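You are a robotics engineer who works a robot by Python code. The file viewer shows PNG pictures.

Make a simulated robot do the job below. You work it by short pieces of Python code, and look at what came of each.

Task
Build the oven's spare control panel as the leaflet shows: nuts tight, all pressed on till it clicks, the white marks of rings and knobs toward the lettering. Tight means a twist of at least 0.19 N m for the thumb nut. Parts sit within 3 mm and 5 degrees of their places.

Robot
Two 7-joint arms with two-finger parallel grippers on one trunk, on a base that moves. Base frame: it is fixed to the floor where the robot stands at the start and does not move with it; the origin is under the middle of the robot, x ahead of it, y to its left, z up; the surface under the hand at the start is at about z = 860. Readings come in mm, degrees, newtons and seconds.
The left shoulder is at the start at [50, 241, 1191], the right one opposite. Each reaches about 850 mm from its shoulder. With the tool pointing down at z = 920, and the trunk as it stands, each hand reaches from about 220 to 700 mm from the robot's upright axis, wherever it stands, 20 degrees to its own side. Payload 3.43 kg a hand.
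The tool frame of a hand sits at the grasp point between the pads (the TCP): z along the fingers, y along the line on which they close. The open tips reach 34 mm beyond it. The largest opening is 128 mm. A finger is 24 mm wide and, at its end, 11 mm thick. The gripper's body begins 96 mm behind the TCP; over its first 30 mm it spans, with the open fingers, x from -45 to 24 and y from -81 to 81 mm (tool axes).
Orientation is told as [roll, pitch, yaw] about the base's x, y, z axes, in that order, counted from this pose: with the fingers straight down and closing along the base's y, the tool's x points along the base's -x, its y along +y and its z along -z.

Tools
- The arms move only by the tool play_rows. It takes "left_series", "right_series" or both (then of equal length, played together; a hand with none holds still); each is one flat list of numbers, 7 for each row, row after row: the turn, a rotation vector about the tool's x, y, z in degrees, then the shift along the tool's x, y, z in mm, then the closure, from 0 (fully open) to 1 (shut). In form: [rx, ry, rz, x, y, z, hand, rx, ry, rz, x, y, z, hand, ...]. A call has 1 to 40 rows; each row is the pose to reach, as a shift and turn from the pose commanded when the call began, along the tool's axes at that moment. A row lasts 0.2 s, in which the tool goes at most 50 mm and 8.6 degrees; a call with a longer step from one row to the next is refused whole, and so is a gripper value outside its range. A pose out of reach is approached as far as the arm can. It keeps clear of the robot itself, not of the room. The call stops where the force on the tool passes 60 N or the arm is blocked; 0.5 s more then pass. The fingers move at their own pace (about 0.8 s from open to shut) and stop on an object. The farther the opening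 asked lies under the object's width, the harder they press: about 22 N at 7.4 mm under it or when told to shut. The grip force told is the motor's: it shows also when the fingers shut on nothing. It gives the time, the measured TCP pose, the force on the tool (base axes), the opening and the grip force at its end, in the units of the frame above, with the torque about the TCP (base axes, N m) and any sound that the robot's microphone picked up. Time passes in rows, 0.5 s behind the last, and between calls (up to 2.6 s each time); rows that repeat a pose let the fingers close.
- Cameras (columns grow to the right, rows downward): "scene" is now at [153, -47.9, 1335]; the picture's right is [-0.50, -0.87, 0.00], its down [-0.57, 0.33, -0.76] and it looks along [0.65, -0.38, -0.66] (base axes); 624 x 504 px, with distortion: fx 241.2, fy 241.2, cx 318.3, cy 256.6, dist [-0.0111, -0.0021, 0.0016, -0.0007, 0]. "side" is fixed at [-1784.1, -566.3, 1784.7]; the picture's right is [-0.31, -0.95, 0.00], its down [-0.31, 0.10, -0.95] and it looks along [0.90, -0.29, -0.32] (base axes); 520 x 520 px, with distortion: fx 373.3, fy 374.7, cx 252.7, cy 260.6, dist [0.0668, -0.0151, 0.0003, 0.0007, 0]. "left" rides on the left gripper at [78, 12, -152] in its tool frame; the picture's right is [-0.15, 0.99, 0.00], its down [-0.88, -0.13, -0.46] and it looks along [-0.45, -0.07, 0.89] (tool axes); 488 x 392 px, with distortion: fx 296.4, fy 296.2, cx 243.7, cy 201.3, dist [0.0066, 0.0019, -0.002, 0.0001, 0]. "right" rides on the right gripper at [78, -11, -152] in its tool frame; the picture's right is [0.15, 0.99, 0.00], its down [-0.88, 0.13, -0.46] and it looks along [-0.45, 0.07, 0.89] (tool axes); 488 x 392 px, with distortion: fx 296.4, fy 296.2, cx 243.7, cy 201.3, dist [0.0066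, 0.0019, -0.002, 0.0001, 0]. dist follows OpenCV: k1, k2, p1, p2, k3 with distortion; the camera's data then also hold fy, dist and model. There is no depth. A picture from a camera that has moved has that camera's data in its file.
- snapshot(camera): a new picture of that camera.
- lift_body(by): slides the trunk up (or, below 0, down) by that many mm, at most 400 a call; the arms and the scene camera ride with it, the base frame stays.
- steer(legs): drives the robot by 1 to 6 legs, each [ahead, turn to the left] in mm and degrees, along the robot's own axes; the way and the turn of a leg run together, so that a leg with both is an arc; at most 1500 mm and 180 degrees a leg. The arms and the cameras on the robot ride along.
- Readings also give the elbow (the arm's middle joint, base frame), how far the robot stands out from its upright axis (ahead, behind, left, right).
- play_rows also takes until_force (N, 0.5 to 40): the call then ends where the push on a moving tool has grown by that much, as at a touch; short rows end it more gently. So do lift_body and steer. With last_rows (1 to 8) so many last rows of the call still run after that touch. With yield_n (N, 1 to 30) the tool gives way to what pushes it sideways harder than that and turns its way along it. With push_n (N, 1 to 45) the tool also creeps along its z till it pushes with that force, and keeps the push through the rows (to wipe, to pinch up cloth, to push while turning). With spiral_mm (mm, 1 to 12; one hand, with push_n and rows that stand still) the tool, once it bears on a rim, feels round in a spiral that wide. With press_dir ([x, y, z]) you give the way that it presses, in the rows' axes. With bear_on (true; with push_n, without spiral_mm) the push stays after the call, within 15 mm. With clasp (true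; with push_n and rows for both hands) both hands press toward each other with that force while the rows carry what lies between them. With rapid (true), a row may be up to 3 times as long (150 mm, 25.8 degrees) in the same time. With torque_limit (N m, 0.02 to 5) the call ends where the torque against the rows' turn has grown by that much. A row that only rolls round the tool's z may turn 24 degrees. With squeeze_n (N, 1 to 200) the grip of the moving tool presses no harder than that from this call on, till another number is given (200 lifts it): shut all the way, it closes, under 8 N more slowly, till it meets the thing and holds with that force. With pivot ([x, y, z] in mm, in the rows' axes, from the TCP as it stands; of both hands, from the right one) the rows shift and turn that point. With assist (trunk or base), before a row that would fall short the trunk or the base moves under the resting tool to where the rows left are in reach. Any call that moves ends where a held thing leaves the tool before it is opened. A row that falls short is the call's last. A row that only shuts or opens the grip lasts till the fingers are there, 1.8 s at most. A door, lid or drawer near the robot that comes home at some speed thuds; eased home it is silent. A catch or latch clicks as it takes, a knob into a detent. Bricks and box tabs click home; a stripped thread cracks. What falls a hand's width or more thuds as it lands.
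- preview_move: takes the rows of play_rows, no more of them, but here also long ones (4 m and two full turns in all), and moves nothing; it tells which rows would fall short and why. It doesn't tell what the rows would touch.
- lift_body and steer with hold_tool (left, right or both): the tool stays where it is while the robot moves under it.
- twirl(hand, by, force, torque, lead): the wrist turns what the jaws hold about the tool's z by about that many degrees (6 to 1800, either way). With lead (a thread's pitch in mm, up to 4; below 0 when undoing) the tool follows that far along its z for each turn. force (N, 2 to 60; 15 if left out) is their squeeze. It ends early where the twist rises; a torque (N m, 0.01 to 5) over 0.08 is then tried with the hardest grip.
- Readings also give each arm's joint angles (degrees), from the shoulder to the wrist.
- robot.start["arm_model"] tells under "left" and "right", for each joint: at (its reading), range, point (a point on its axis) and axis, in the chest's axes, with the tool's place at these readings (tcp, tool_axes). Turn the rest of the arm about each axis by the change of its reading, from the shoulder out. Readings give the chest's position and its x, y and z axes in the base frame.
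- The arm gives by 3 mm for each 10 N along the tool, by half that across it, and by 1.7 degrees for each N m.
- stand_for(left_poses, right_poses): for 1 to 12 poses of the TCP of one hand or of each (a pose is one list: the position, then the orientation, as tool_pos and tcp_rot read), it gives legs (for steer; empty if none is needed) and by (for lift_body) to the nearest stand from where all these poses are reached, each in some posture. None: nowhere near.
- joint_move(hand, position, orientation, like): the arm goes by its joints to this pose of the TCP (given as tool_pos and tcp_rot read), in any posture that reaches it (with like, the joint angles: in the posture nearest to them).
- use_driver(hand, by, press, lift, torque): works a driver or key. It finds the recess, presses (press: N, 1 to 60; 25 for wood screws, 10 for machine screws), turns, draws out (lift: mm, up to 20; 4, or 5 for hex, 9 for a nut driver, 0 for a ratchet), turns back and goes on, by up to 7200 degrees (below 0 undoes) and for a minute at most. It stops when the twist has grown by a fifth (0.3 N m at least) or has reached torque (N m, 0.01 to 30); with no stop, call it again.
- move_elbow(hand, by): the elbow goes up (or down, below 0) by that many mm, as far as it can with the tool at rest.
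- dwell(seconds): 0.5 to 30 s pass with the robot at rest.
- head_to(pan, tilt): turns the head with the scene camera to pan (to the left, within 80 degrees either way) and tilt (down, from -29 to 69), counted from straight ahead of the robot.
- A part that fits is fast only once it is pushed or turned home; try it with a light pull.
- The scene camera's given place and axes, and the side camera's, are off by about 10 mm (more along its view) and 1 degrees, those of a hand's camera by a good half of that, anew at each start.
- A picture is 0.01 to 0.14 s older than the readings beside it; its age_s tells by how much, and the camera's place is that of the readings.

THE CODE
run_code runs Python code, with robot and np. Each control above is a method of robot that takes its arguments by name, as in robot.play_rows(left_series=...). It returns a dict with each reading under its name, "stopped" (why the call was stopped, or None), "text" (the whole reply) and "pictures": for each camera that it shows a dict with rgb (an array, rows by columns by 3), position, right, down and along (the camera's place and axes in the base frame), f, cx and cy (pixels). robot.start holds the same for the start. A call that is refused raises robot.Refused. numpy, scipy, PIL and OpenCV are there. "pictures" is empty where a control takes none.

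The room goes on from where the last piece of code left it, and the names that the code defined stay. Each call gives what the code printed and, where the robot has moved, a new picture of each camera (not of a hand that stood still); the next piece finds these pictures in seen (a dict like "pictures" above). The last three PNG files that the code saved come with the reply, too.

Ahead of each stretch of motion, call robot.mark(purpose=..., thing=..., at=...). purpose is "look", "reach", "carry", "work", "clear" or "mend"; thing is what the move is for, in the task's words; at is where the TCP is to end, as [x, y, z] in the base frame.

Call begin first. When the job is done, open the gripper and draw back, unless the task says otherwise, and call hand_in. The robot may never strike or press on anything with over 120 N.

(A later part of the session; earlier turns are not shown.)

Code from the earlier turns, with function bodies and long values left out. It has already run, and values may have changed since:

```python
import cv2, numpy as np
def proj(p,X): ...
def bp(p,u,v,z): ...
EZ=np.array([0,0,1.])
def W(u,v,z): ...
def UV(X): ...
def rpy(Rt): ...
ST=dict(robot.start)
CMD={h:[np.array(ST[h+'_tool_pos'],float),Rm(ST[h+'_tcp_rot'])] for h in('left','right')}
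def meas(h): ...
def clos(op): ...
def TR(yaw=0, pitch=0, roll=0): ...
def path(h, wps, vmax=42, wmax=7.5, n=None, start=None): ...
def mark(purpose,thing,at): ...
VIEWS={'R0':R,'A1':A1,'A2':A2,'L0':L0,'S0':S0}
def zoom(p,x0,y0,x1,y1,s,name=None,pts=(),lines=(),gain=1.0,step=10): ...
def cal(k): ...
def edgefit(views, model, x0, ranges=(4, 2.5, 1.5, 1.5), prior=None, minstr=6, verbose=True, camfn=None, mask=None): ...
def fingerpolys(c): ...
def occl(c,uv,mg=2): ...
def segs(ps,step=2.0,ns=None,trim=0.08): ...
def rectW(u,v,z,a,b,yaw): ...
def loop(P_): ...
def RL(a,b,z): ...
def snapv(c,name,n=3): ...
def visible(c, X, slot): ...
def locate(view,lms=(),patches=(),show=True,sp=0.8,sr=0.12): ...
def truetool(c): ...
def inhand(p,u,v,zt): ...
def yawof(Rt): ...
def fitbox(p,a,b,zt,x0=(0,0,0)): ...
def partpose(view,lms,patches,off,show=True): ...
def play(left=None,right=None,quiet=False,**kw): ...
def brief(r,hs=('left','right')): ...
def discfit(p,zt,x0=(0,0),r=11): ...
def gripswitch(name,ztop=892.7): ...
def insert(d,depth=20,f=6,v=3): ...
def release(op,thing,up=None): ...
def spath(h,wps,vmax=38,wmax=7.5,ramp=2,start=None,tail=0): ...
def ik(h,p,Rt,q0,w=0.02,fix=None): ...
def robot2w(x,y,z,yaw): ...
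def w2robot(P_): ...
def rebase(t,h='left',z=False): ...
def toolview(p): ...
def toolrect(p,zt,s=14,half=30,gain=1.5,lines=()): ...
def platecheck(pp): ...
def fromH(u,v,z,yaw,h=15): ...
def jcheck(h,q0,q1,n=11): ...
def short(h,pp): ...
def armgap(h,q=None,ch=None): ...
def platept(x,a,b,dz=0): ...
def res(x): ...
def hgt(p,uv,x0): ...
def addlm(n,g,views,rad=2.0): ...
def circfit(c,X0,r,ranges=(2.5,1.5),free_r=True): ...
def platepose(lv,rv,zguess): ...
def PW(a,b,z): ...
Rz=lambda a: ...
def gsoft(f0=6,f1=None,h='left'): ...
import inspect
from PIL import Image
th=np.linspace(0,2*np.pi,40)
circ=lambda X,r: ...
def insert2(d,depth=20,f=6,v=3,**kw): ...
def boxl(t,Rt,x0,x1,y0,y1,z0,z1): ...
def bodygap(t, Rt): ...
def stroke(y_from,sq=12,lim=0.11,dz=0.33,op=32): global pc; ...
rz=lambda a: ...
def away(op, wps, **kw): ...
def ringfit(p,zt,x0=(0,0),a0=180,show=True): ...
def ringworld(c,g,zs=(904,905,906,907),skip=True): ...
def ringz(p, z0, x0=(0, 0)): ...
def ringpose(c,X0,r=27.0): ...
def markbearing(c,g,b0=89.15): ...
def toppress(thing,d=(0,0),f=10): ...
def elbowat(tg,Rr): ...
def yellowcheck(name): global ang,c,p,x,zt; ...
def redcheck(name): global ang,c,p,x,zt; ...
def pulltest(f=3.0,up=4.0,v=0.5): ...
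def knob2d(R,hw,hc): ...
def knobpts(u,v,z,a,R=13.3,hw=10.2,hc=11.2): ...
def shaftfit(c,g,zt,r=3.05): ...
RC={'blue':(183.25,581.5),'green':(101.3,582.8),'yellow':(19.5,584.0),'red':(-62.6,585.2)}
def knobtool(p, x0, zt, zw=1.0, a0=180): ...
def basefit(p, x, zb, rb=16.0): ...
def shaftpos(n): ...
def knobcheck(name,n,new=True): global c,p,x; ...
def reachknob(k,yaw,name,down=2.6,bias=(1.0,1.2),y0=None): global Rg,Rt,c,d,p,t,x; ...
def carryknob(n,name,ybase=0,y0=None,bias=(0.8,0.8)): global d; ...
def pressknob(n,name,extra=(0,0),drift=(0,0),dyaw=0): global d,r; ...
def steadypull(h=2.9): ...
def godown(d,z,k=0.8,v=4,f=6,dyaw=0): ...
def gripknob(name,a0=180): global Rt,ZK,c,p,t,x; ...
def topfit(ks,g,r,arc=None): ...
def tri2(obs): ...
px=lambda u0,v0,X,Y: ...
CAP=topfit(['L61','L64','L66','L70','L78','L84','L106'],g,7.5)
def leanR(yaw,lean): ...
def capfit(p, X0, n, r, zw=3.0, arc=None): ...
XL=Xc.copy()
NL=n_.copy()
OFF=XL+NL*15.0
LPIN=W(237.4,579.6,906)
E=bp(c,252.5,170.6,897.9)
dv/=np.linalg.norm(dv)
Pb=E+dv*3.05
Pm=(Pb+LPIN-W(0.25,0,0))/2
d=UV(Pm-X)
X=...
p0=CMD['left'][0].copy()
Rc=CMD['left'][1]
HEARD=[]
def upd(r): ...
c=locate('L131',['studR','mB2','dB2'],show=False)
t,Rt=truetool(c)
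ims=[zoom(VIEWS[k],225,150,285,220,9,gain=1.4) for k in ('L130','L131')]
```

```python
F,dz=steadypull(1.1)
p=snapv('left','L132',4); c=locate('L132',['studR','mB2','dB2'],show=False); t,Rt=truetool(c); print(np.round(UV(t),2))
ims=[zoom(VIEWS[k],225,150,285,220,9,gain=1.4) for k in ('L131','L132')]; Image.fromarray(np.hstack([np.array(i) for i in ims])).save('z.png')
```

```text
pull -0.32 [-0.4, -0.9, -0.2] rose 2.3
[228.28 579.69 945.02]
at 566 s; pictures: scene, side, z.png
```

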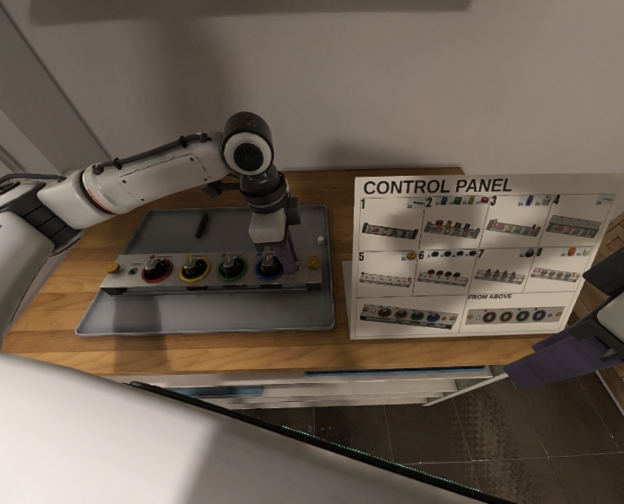

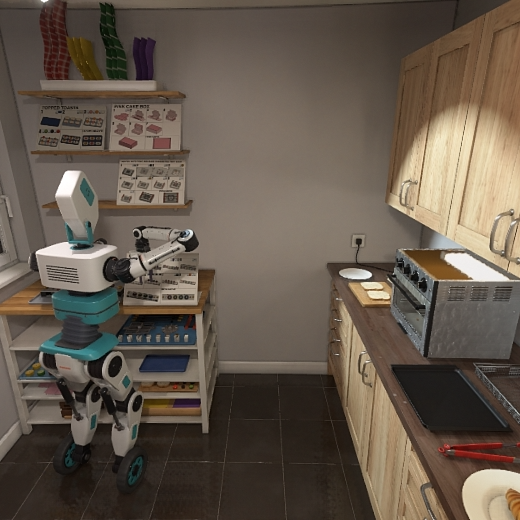

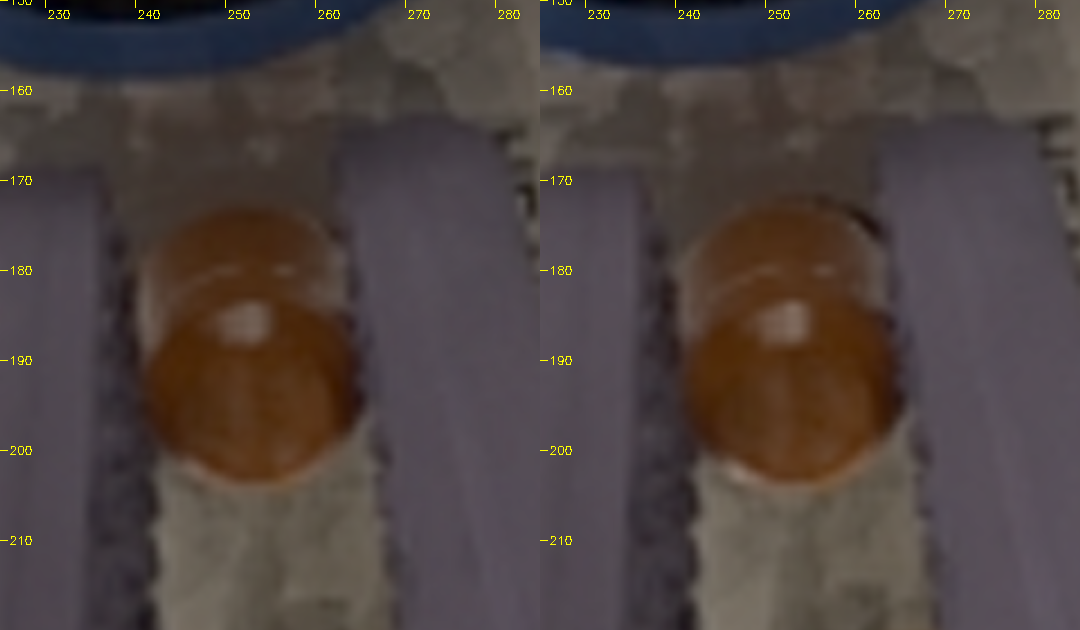

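```python
mark('mend','orange lens',CMD['left'][0]+EZ*9)
r=play(left=path('left',[(CMD['left'][0]+EZ*9,None)],vmax=4))
p=snapv('left','L133',6); c=locate('L133',['studR','mB2','dB2'],show=False); t,Rt=truetool(c); print(np.round(UV(t),2))
ims=[zoom(VIEWS[k],232,160,274,215,11,gain=1.7,step=5) for k in ('L126','L127','L133')]; Image.fromarray(np.hstack([np.array(i) for i in ims])).save('z.png')
```

```text
t 566.7 stopped: None
  left uvz [229.8 579.8 953.2] rpy [  0.3  -6.  -91.7] err [ 0.1 -1.2 -0.4] F [-0.1  0.5 -0.7] M [-0.02  0.   -0.02] op 14.9 gf 13.2
    q [71, 46, -68, 113, 82, -96, -10] elbow [ -85.  513. 1129.]
[228.76 579.58 951.92]
at 567 s; pictures: scene, left, side, z.png
```

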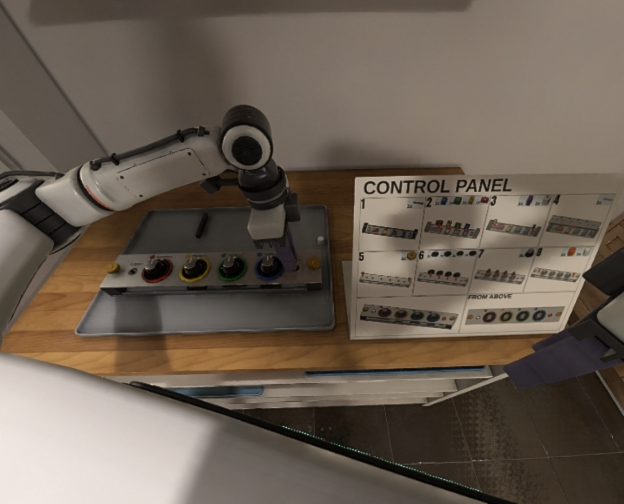

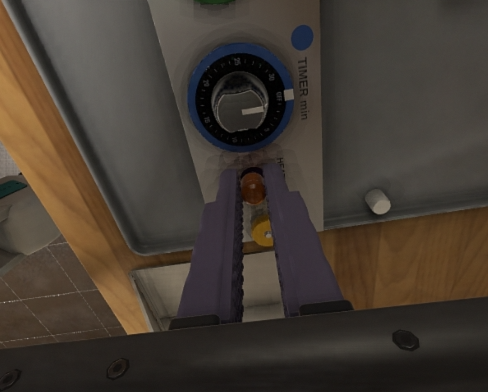

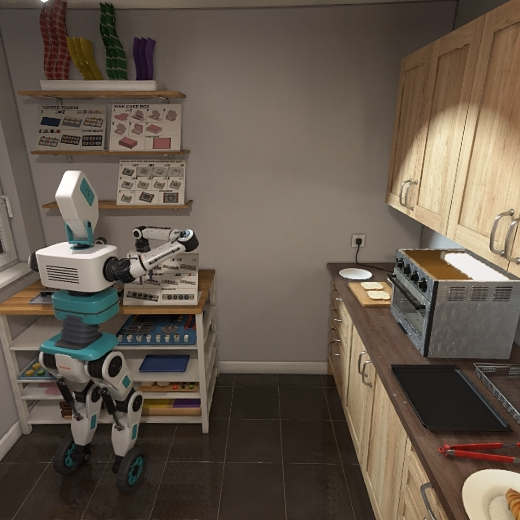

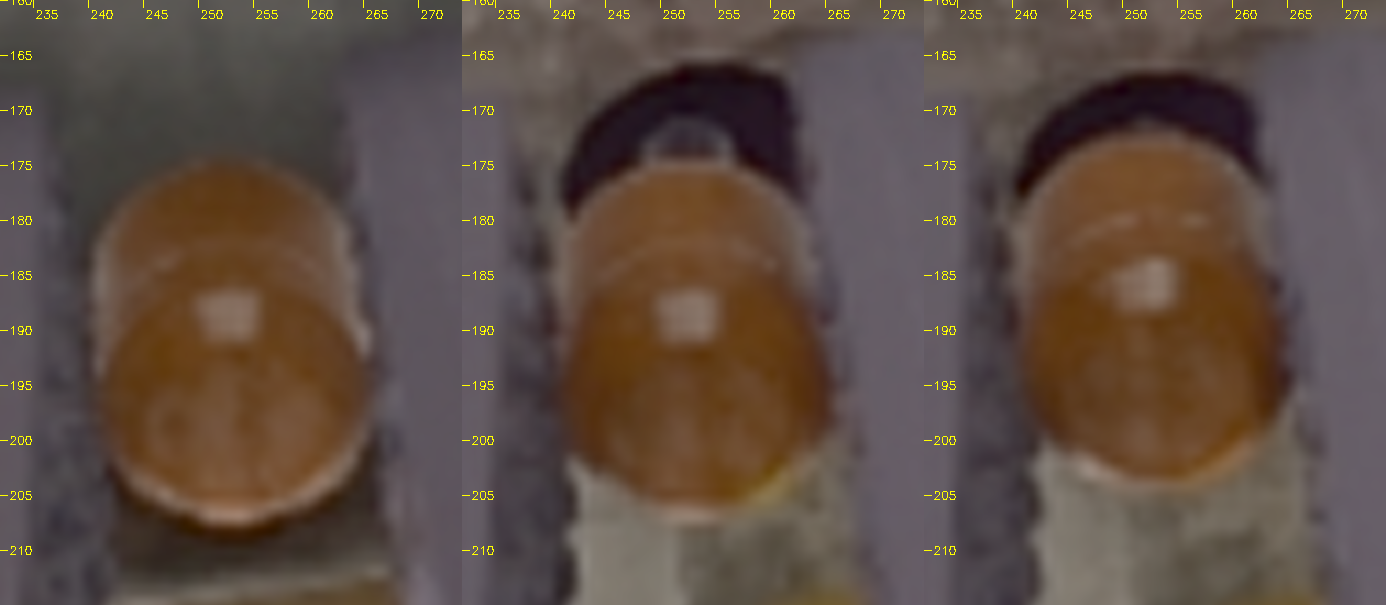

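```python
mark('work','orange lens',CMD['left'][0]-EZ*12)
r=insert2((0.5,0.2),depth=22,f=18,v=1.3,squeeze_n=200)
p=snapv('left','L134',4); c=locate('L134',['studR','mB2','dB2'],show=False); t,Rt=truetool(c); print(np.round(UV(t),2))
ims=[zoom(VIEWS[k],232,160,274,215,11,gain=1.7,step=5) for k in ('L130','L133','L134')]; Image.fromarray(np.hstack([np.array(i) for i in ims])).save('z.png')
```

```text
[sound] heard: snap
t 570.7 stopped: None
  left uvz [230.6 581.3 939.4] rpy [  0.7  -6.3 -91.7] err [0.3 0.2 7.8] F [-1.2 -0.4 16. ] M [-0.01 -0.06 -0.06] op 15.2 gf 22.4
    q [70, 46, -69, 113, 80, -94, -11] elbow [ -84.  509. 1119.]
  > heard: snap
[230.44 580.24 937.76]
at 571 s; pictures: scene, left, side, z.png
```

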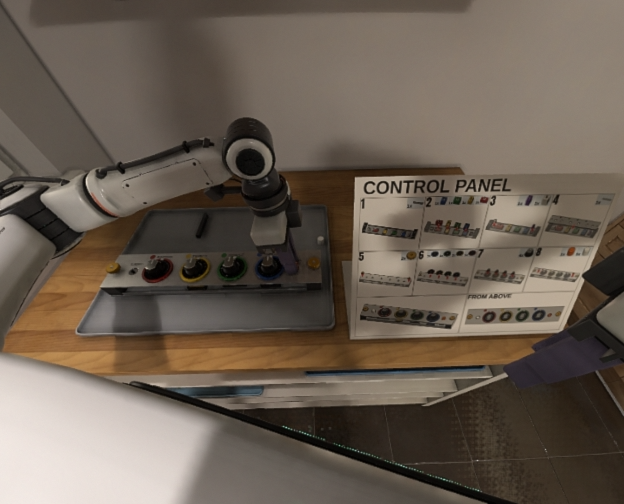

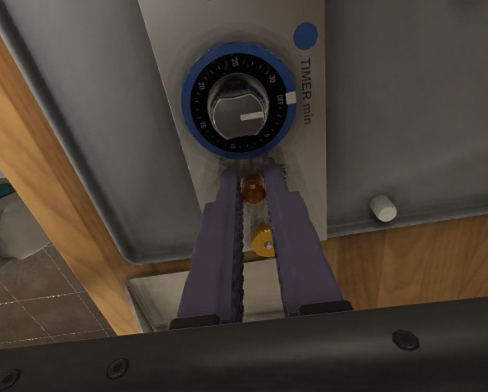

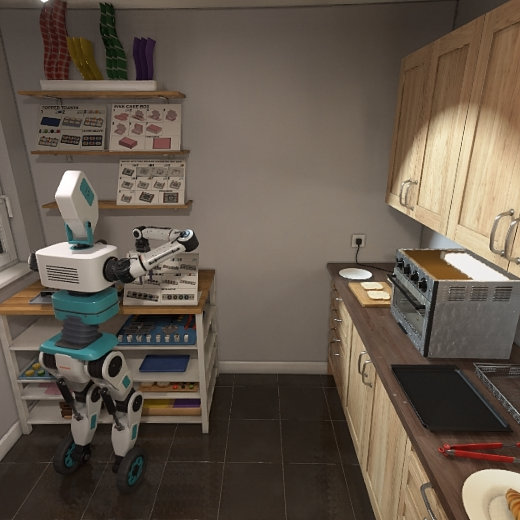

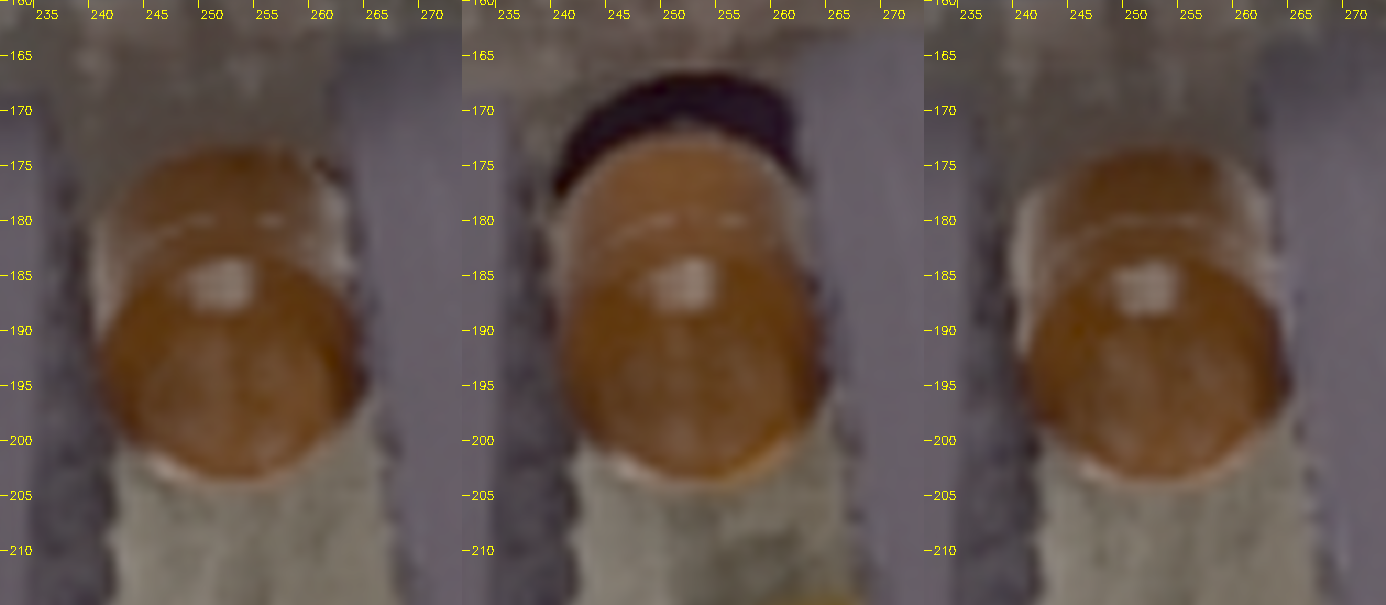

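```python
p0=CMD['left'][0].copy(); Rc=CMD['left'][1]; z0=meas('left')[0][2]
r=play(left=[(p0+EZ*h,Rc,1.0) for h in (3,6,8,9.2,9.8,9.8,9.8)])
if ST['left_mean force'][2]>-2.0 and meas('left')[0][2]-z0<2.5: F,dz=steadypull(0.9)
p=snapv('left','L135',4); c=locate('L135',['studR','mB2','dB2'],show=False); t,Rt=truetool(c); print(np.round(UV(t),2))
```

```text
t 572.2 stopped: None
  left uvz [228.3 579.9 940.5] rpy [  0.3  -6.2 -91.7] err [-1.9 -1.3 -0.9] F [ 1.1 -0.5 -0.7] M [-0.01 -0.1   0.02] op 15.2 gf 22.5
    q [70, 46, -69, 113, 80, -95, -11] elbow [ -87.  513. 1122.]
  > left_mean force: [-1.23, -1.44, -0.47]
pull -1.79 [0.2, -0.9, -1.5] rose 0.6
[229.75 580.18 940.68]
at 573 s; pictures: scene, side
```

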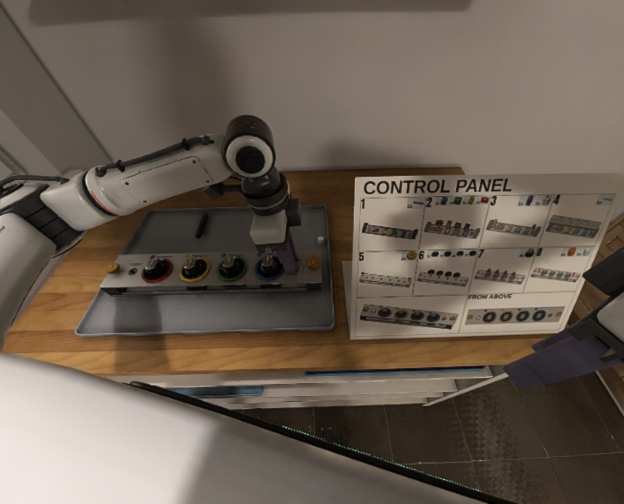

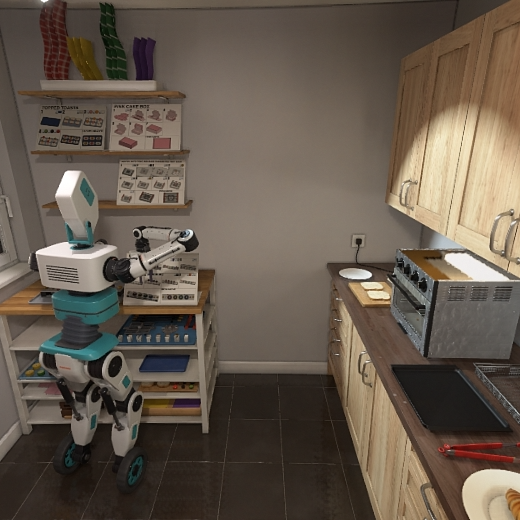

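```python
F,dz=steadypull(0.9)
p=snapv('left','L136',4); locate('L136',['studR','mB2','dB2'],show=False)
for k in ('L127','L128','L129','L130','L131','L132','L133','L134','L135','L136'):
    c_=cal(k); t_,R_=truetool(c_); g=ringworld(c_,RC['blue']); print(k,np.round(UV(t_)-[g[1]-183.25,g[2]-581.5,g[0]-905.7],2))
```

```text
pull -5.17 [-1.0, -1.2, -5.4] rose 0.0
L127 [229.79 579.02 951.88]
L128 [230.48 580.13 937.29]
L129 [230.41 580.98 939.48]
L130 [230.18 579.89 939.43]
L131 [229.1  580.52 941.29]
L132 [228.73 580.01 943.98]
L133 [229.14 579.74 951.84]
L134 [230.76 580.44 937.84]
L135 [230.17 580.42 940.19]
L136 [230.12 580.4  940.27]
at 574 s; pictures: scene, side
```

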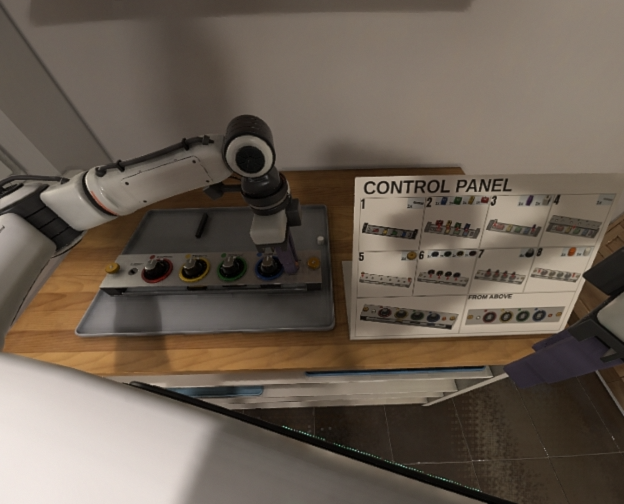

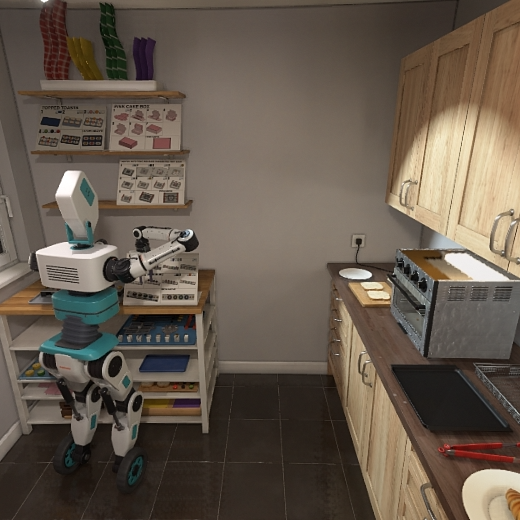

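```python
def basez(k,u,v,P,r=3.0):
    c_=cal(k); best=None
    for z in np.arange(885,903,0.1):
        E=bp(c_,u,v,z); dv=E-c_['position']; dv[2]=0; dv/=np.linalg.norm(dv); e=np.linalg.norm((E+dv*r-P)[:2])
        if best is None or e<best[0]: best=(round(e,2),round(z,1))
    return best
WP=W(-120.03,585.5,904.2)
print('white',basez('L101',*px(240,233,460,403),WP),basez('L57',*px(170,159,175,421),WP),basez('L119',*px(309,139,748,432),WP),basez('L122',*px(50,168,1138,416),WP))
print('lamp',basez('L69',*px(167,169,486,110),LPIN),basez('L106',*px(152,161,1103,105),LPIN),basez('L127',252.5,170.6,LPIN))
for k in ('L55','L57','L58','L98','L99','L101','L117','L118','L119'):
    c_=cal(k); 
    g=circfit(c_,W(-118.3,586,901.3),10); print(k,'hW',np.round(g,2))
```

```text
white (np.float64(0.47), np.float64(895.0)) (np.float64(0.72), np.float64(896.6)) (np.float64(0.73), np.float64(896.5)) (np.float64(0.14), np.float64(894.8))
lamp (np.float64(0.74), np.float64(897.0)) (np.float64(0.48), np.float64(896.0)) (np.float64(0.24), np.float64(895.3))
L55 hW [-118.51  585.7     9.86]
L57 hW [-118.79  585.93    9.98]
L58 hW [-118.69  585.84    9.93]
L98 hW [-118.48  586.09   10.01]
L99 hW [-118.23  585.97    9.82]
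L101 hW [-117.8   585.91    9.9 ]
L117 hW [-118.54  585.4     9.59]
L118 hW [-118.74  585.48    9.54]
L119 hW [-118.56  585.42    9.5 ]
at 574 s; pictures: none, as the robot has not moved
```

```python
Rg=TR(-91); tg=W(CAP[0]-0.5,CAP[1],905.6); hov=tg+EZ*16+W(1.0,0.8,0)
ph=CMD['left'][0].copy(); Rc=CMD['left'][1]; p0=ph-EZ*3.6; CMD['left'][0]=p0
pp=away(24,[(p0+EZ*20,Rc,clos(24)),(W(245,620,970),leanR(-91.5,4),clos(26)),(W(286,672,955),Rg,clos(27)),(hov+EZ*9,Rg,clos(27)),(hov,Rg,clos(27))],vmax=28,tail=1)
CMD['left'][0]=ph
s_=short('left',pp); print(s_); print([np.round(UV(a)).astype(int).tolist() for a,b,g in pp]); gp=[min(bodygap(a,b)) for a,b,g in pp]; print(gp); print(elbowat(W(-120,585.5,940),Rg))
if 'every row' in s_[1] and min(gp)>=15:
    mark('clear','orange lens',pp[2][0]); play(left=[((p0+ph)/2,Rc,1.0),(p0,Rc,1.0)]+pp[:1],quiet=True)
    mark('reach','white cap',tg); r=play(left=pp[1:],squeeze_n=6)
    p=snapv('left','L137',4); c=locate('L137',['studR','mB2','dB2']); t,Rt=truetool(c)
    n_=Rt.T@-EZ; Xc,rr,pts=capfit(p,Rt.T@(W(*CAP[:3])-t),n_,7.35)
    print(np.round(UV(t),2),np.round(Xc,2),round(rr,2),np.round(UV(t+Rt@Xc),2))
    zoom(p,215,145,295,215,10,name='z.png',gain=1.2,lines=[proj(toolview(p),pts)])
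```

```text
(11, 'every row is in reach')
[[230, 581, 940], [230, 581, 948], [231, 584, 963], [239, 606, 969], [249, 627, 970], [264, 646, 966], [279, 664, 960], [293, 679, 947], [298, 684, 933], [298, 684, 925], [298, 684, 922]]
[85, 84, 82, 75, 68, 65, 54, 55, 62, 66, 68]
([69, 97, -75, 109, 91, -84, -62], np.float64(0.0), [-249.0, 315.0, 1206.0])
t 578.7 stopped: None
  left uvz [298.3 685.2 920.4] rpy [  0.    0.2 -90.6] err [-0.   0.8 -1.2] F [ 0.3  1.2 -0.5] M [-0.    0.03  0.02] op 27.9 gf 0.0
    q [76, 24, -75, 75, 75, -96, -25] elbow [  34.  547. 1129.]
  locate L137 [ 0.   -0.03  0.   -0.   -0.   -0.  ] {'studR': [0.0, -0.0]}
  edgefit n 26 of 32 med 0.17 inl 0.96
[298.25 685.72 921.  ] [ 0.55 -1.53 41.36] 7.8 [297.64 684.21 879.64]
at 579 s; pictures: scene, left, side, z.png
```

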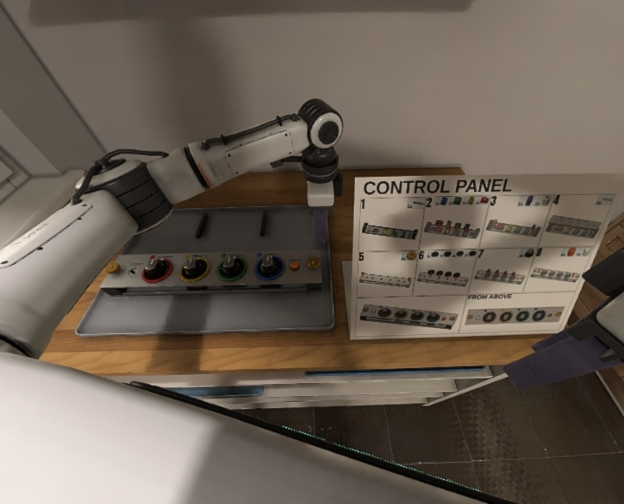

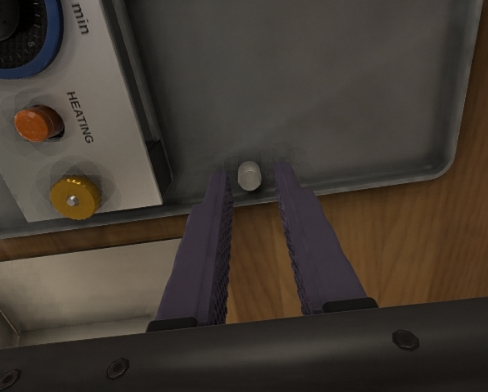

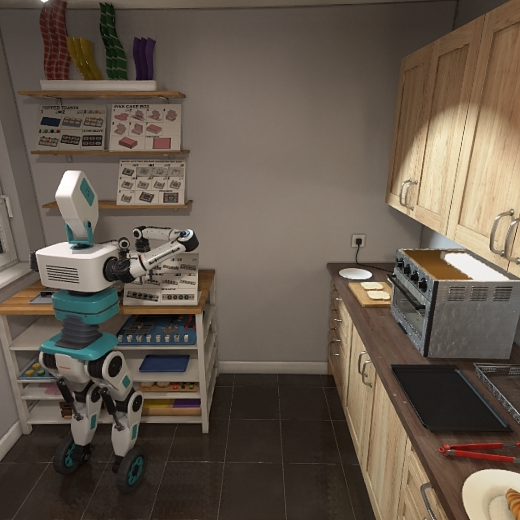

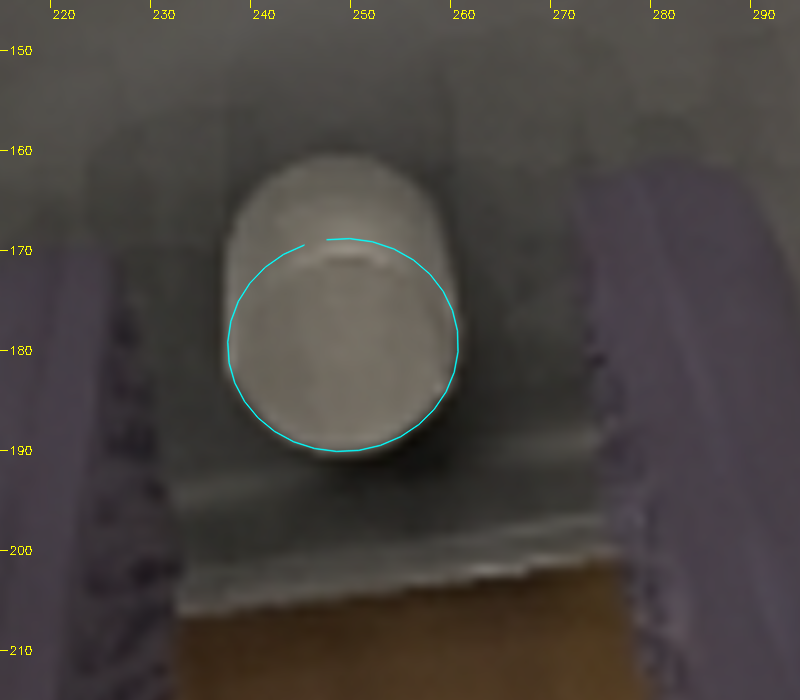

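```python
r=godown((-0.2,-1.5),CMD['left'][0][2]-14.7,0.85,v=4,f=5)
if not r['stopped']: gsoft(6)
brief(r,('left',))
p=snapv('left','L138',4); c=locate('L138',['studR']); t,Rt=truetool(c)
NC=Rt.T@-EZ; zf=(t[2]+meas('left')[0][2])/2-862.7
def footfit(p,x0,zf,r=8.0):
    tc=toolview(p); th=np.radians(np.linspace(-75,75,25))
    return edgefit([tc],lambda y,vi:(np.c_[y[0]+r*np.cos(th),y[1]+r*np.sin(th),th*0+zf],np.c_[-np.sin(th),np.cos(th),th*0]),list(x0),ranges=(3,2,1.5),minstr=3)
def rimfit(p,x0,z,r=7.6):
    tc=toolview(p); th=np.radians(np.linspace(115,245,21))
    return edgefit([tc],lambda y,vi:(np.c_[y[0]+r*np.cos(th),y[1]+r*np.sin(th),th*0+z],np.c_[-np.sin(th),np.cos(th),th*0]),list(x0),ranges=(3,2,1.5),minstr=3)
ff=footfit(p,(0,0),zf); rf=rimfit(p,ff,zf-16.9); print(np.round(UV(t),2),'zf',round(zf,2),'foot',np.round(ff,2),'top',np.round(rf,2))
tcirc=lambda x,y,z,r:np.c_[x+r*np.cos(th),y+r*np.sin(th),th*0+z]
th=np.linspace(0,2*np.pi,40)
zoom(p,215,150,295,220,10,name='z.png',gain=1.2,lines=[proj(toolview(p),tcirc(*ff,zf,8)),proj(toolview(p),tcirc(*rf,zf-16.9,7.6))])
```

```text
opening 15.5 grip 6.6
t 580.2 stopped: None
  left uvz [296.4 682.3 906.5] rpy [  0.2   0.2 -90.5] err [-1.8 -0.9 -0.4] F [-0.1 -0.3 -0.6] M [ 0.03 -0.03  0.02] op 15.5 gf 6.6
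    q [75, 24, -75, 76, 74, -95, -24] elbow [  30.  545. 1120.]
  locate L138 [-0.36  0.16 -0.22  0.01  0.03  0.  ] {'studR': [-0.0, 0.0]}
  edgefit n 25 of 25 med 0.03 inl 1.0
  edgefit n 21 of 21 med 0.06 inl 1.0
[296.   682.21 906.38] zf 43.74 foot [-1.9   0.13] top [-1.7   0.07]
at 582 s; pictures: scene, left, side, z.png
```

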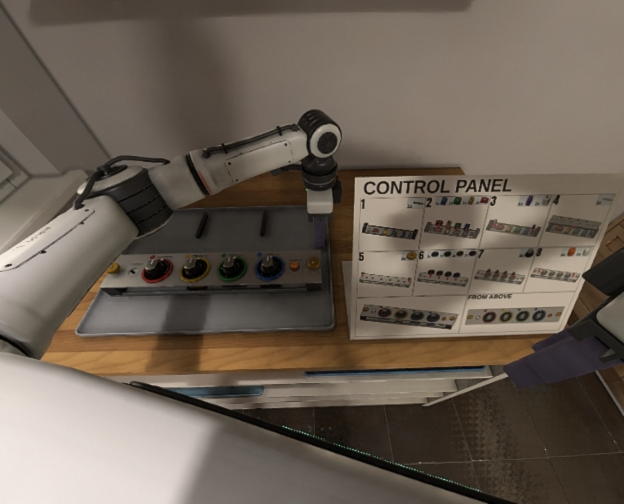

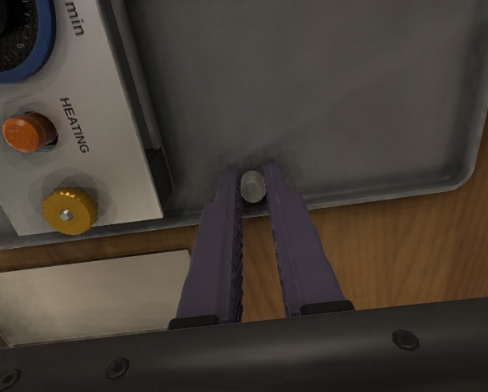

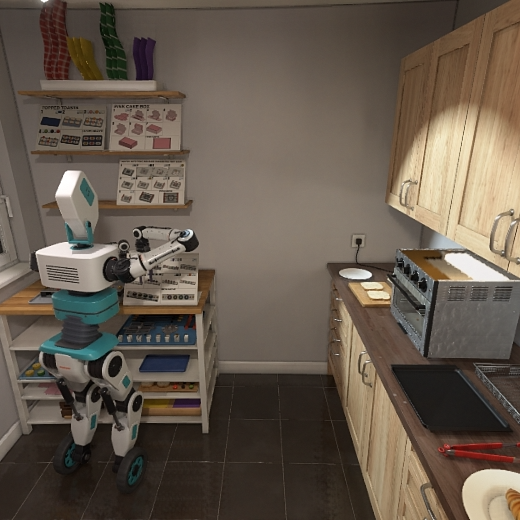

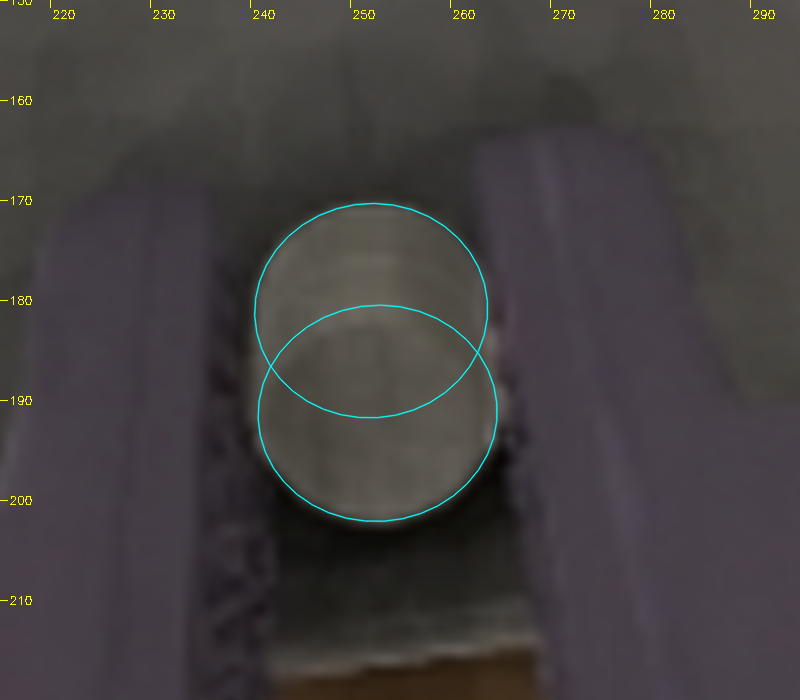

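```python
OFF=np.array([-1.85,0.12,43.7]); WP=W(-120.0,585.5,904.2)
tgt=WP-Rg@OFF+EZ*7+W(1.2,2.8,0); p0=CMD['left'][0].copy()
pp=spath('left',[(p0+EZ*25,Rg,1.0),(W(265,682,968),Rg,1.0),(W(100,662,988),Rg,1.0),(W(-85,615,988),Rg,1.0),(tgt+W(2,3,14),Rg,1.0),(tgt,Rg,1.0)],vmax=38,ramp=3,tail=1)
s_=short('left',pp); print(s_); print([np.round(UV(a+b@OFF)).astype(int).tolist() for a,b,g in pp])
addlm('mR3',W(-62.5,614.3,905.6),['L119','L118','L122'],2.8)
def capcheck(name,new=True):
    global p,c,t,Rt
    p=snapv('left',name,5) if new else VIEWS[name]; c=locate(name,['studL','dR2','mR3']); t,Rt=truetool(c)
    ff=footfit(p,OFF[:2],OFF[2]); rf=rimfit(p,OFF[:2],OFF[2]-16.9); X=t+Rt@OFF; d=UV(WP-X)
    print('foot',np.round(ff,2),'top',np.round(rf,2),'tool',np.round(UV(t),2),np.round(rpy(Rt)+[0,0,19.5],2),'need',np.round(d,2))
    zoom(p,222,145,287,215,11,name='z.png',gain=1.3,step=5,lines=[proj(c,circ(W(-120,585.5,895.6),3)),proj(c,circ(W(-118.5,585.8,901.3),10))]); return d
if 'every row' in s_[1]:
    mark('carry','white cap',tgt-EZ*16); r=play(left=pp,squeeze_n=10); d=capcheck('L139')
```

```text
(18, 'every row is in reach')
[[300, 683, 872], [300, 683, 890], [286, 683, 912], [256, 681, 927], [221, 679, 935], [187, 675, 939], [152, 671, 943], [117, 665, 944], [83, 658, 944], [48, 651, 944], [14, 643, 944], [-20, 634, 944], [-54, 625, 944], [-88, 613, 944], [-108, 599, 935], [-117, 591, 924], [-119, 589, 915], [-119, 588, 911]]
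mR3 [[-62.74, 614.12], [-61.47, 613.1], [-62.32, 614.3]]
t 585.5 stopped: None
  left uvz [-121.9  581.7  956.4] rpy [  0.2   0.3 -90.6] err [-1.2 -6.5  1.5] F [ 1.  -0.8 -0.1] M [-0.02 -0.02  0.02] op 15.2 gf 8.7
    q [64, 99, -67, 110, 92, -86, -61] elbow [-251.  309. 1215.]
  locate L139 [ 0.77  0.49  0.1   0.04 -0.05 -0.01] {'studL': [0.1, 0.1]}
  edgefit n 25 of 25 med 0.03 inl 1.0
  edgefit n 21 of 21 med 0.13 inl 0.9
foot [-1.86  0.17] top [-1.7 -0.2] tool [-121.57  583.04  956.95] [ 1.000e-02  1.400e-01 -9.046e+01] need [-0.17  2.34 -9.04]
at 586 s; pictures: scene, left, side, z.png
```

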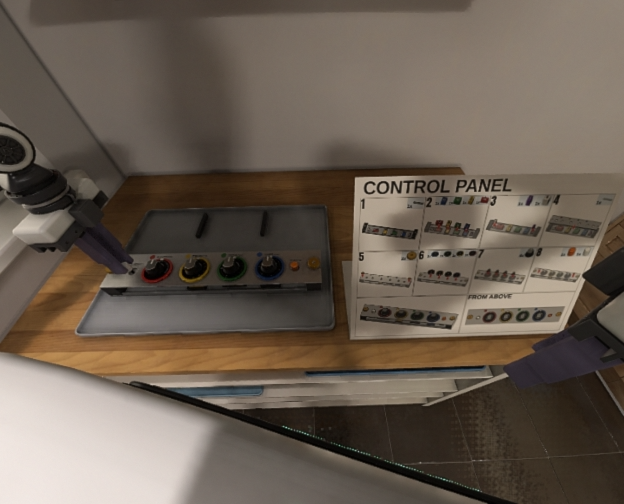

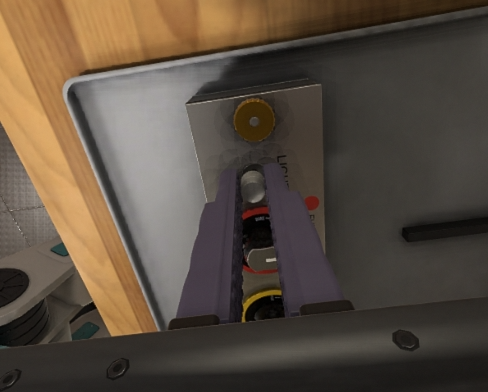

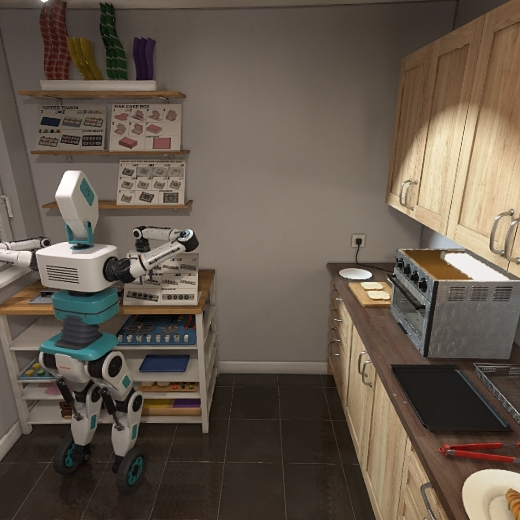

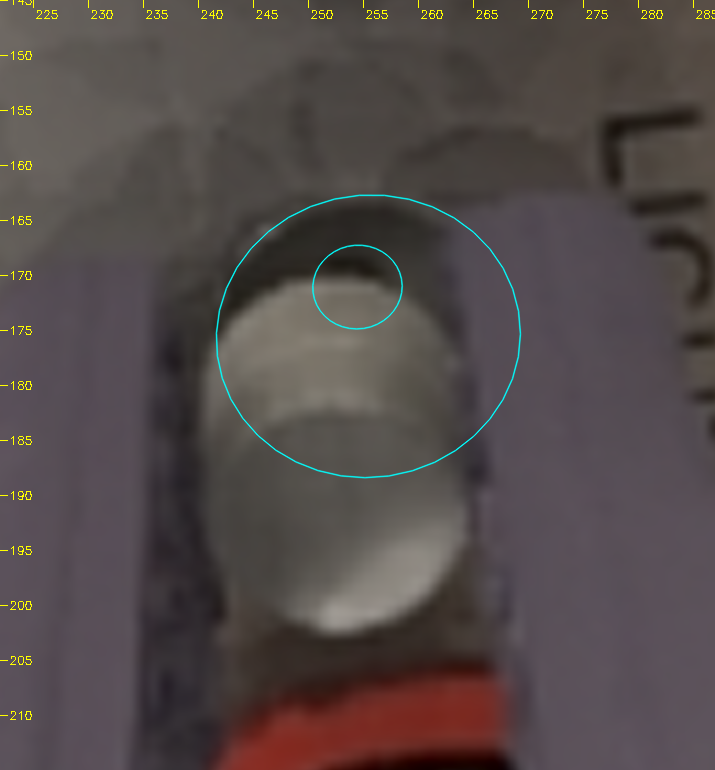

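```python
WP=W(-119.5,585.3,904.2)
p1=CMD['left'][0]+W(0.4,0.9,-5.0)
r=play(left=path('left',[(p1,None)],vmax=2.5))
d=capcheck('L140')
```

```text
t 586.7 stopped: None
  left uvz [-119.8  584.   950.8] rpy [  0.1   0.3 -90.6] err [ 0.4 -5.1  0.9] F [-0.4  0.4  0.6] M [-0.01 -0.    0.01] op 15.2 gf 8.5
    q [64, 98, -68, 110, 92, -85, -61] elbow [-249.  311. 1211.]
  locate L140 [ 0.25  0.73  0.17  0.05 -0.02 -0.01] {'studL': [0.0, 0.1]}
  edgefit n 24 of 25 med 0.03 inl 1.0
  edgefit n 21 of 21 med 0.13 inl 0.9
foot [-1.88  0.15] top [-1.67 -0.14] tool [-119.67  584.4   951.39] [-6.000e-02  1.400e-01 -9.039e+01] need [-1.57  0.84 -3.49]
at 587 s; pictures: scene, left, side, z.png
```

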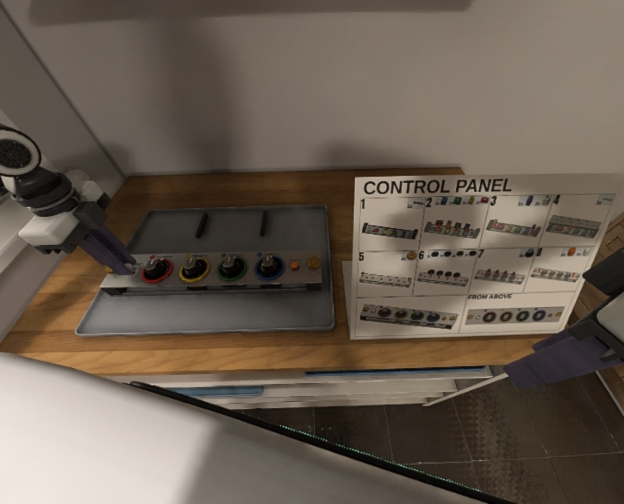

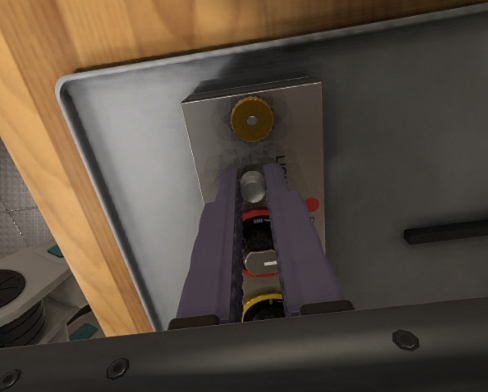

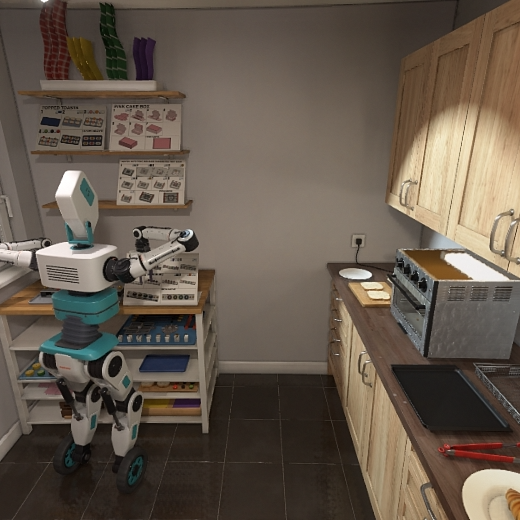

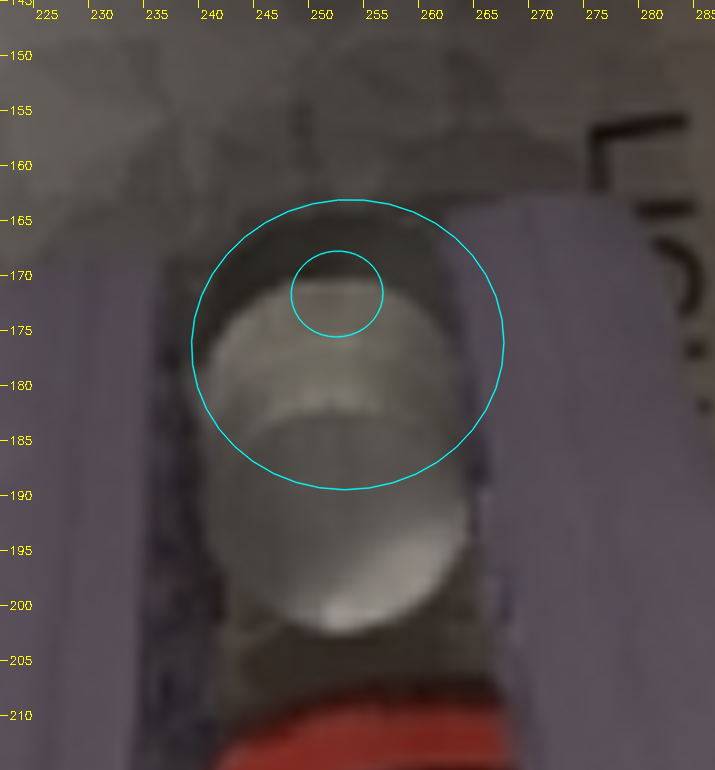

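```python
mark('work','white cap',CMD['left'][0]-EZ*12)
r=insert2((-1.1,0.5),depth=8.5,f=5,v=1.3,squeeze_n=200)
if not r['stopped']:
    r=play(left=path('left',[(CMD['left'][0]-EZ*13,None)],vmax=1.3),until_force=17)
d=capcheck('L141')
```

```text
t 588.9 stopped: None
  left uvz [-121.   585.1  942.2] rpy [  0.1   0.2 -90.6] err [ 0.3 -4.6  0.8] F [ 0.5 -0.7 -0.3] M [-0.02 -0.01 -0.01] op 14.9 gf 21.7
    q [63, 98, -68, 110, 91, -84, -61] elbow [-251.  314. 1210.]
  [sound] heard: snap
t 591.2 stopped: None
  left uvz [-121.7  585.2  939.3] rpy [  0.3   0.2 -90.4] err [-0.4 -4.4 10.9] F [ 1.3 -1.9 17. ] M [-0.09 -0.04  0.  ] op 15.0 gf 22.2
    q [62, 98, -69, 110, 91, -83, -61] elbow [-247.  316. 1213.]
  > heard: snap
  locate L141 [ 0.1   2.04  0.31  0.09 -0.01 -0.  ] {'studL': [0.0, 0.1]}
  edgefit n 24 of 25 med 0.37 inl 0.92
  edgefit n 21 of 21 med 0.13 inl 1.0
foot [-3.04 -0.28] top [-2.52 -0.24] tool [-121.25  585.2   938.85] [ 2.500e-01  3.000e-02 -9.036e+01] need [-0.07 -0.2   9.05]
at 591 s; pictures: scene, left, side, z.png
```

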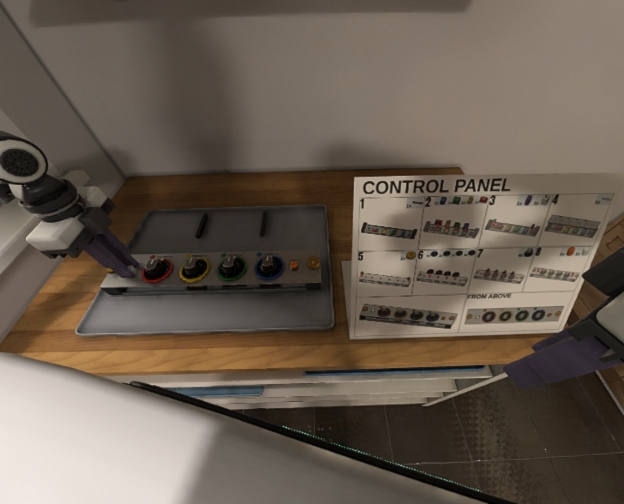

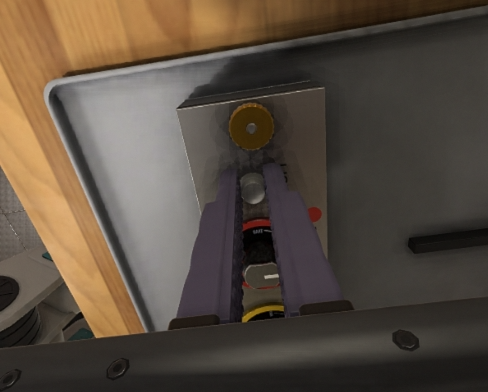

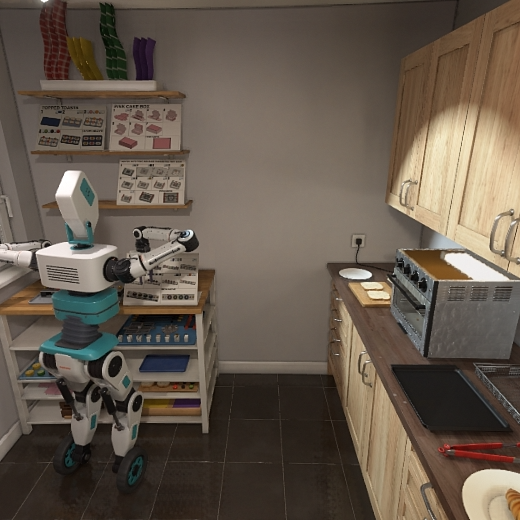

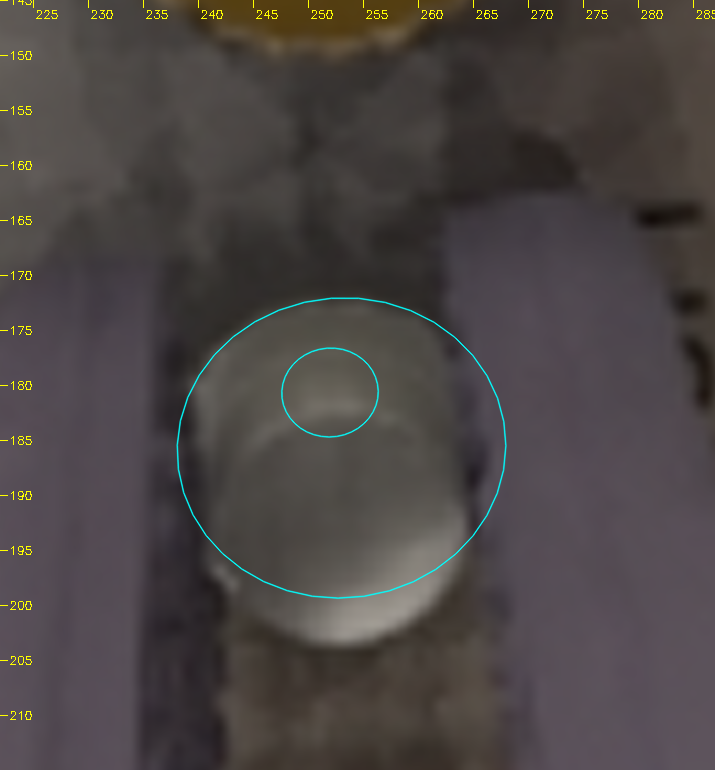

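```python
p0=CMD['left'][0].copy(); Rc=CMD['left'][1]; z0=meas('left')[0][2]
r=play(left=[(p0+EZ*h,Rc,1.0) for h in (3.5,7,10,12,13.3,13.3,13.3,13.3)])
up=13.3
for k in range(2):
    if ST['left_mean force'][2]>-2.5 and meas('left')[0][2]-z0<3.5: F,dz=steadypull(0.9); up+=0.9
d=capcheck('L142'); print(up)
```

```text
t 592.9 stopped: None
  left uvz [-123.3  585.4  941.9] rpy [  0.    0.2 -90.4] err [-1.9 -4.2  0.2] F [ 0.7 -0.6 -5.8] M [-0.03  0.01  0.04] op 14.9 gf 21.7
    q [62, 98, -68, 110, 91, -84, -61] elbow [-250.  313. 1212.]
  > left_mean force: [-0.57, 0.11, -5.27]
  locate L142 [-0.97  0.91  0.22  0.06  0.06  0.01] {'studL': [-0.1, 0.1]}
  edgefit n 23 of 25 med 0.11 inl 1.0
  edgefit n 21 of 21 med 0.09 inl 1.0
foot [-2.41 -0.06] top [-2.61 -0.19] tool [-121.04  585.31  941.15] [ -0.16   0.14 -90.38] need [-0.21  0.01  6.75]
13.3
at 593 s; pictures: scene, side, z.png
```

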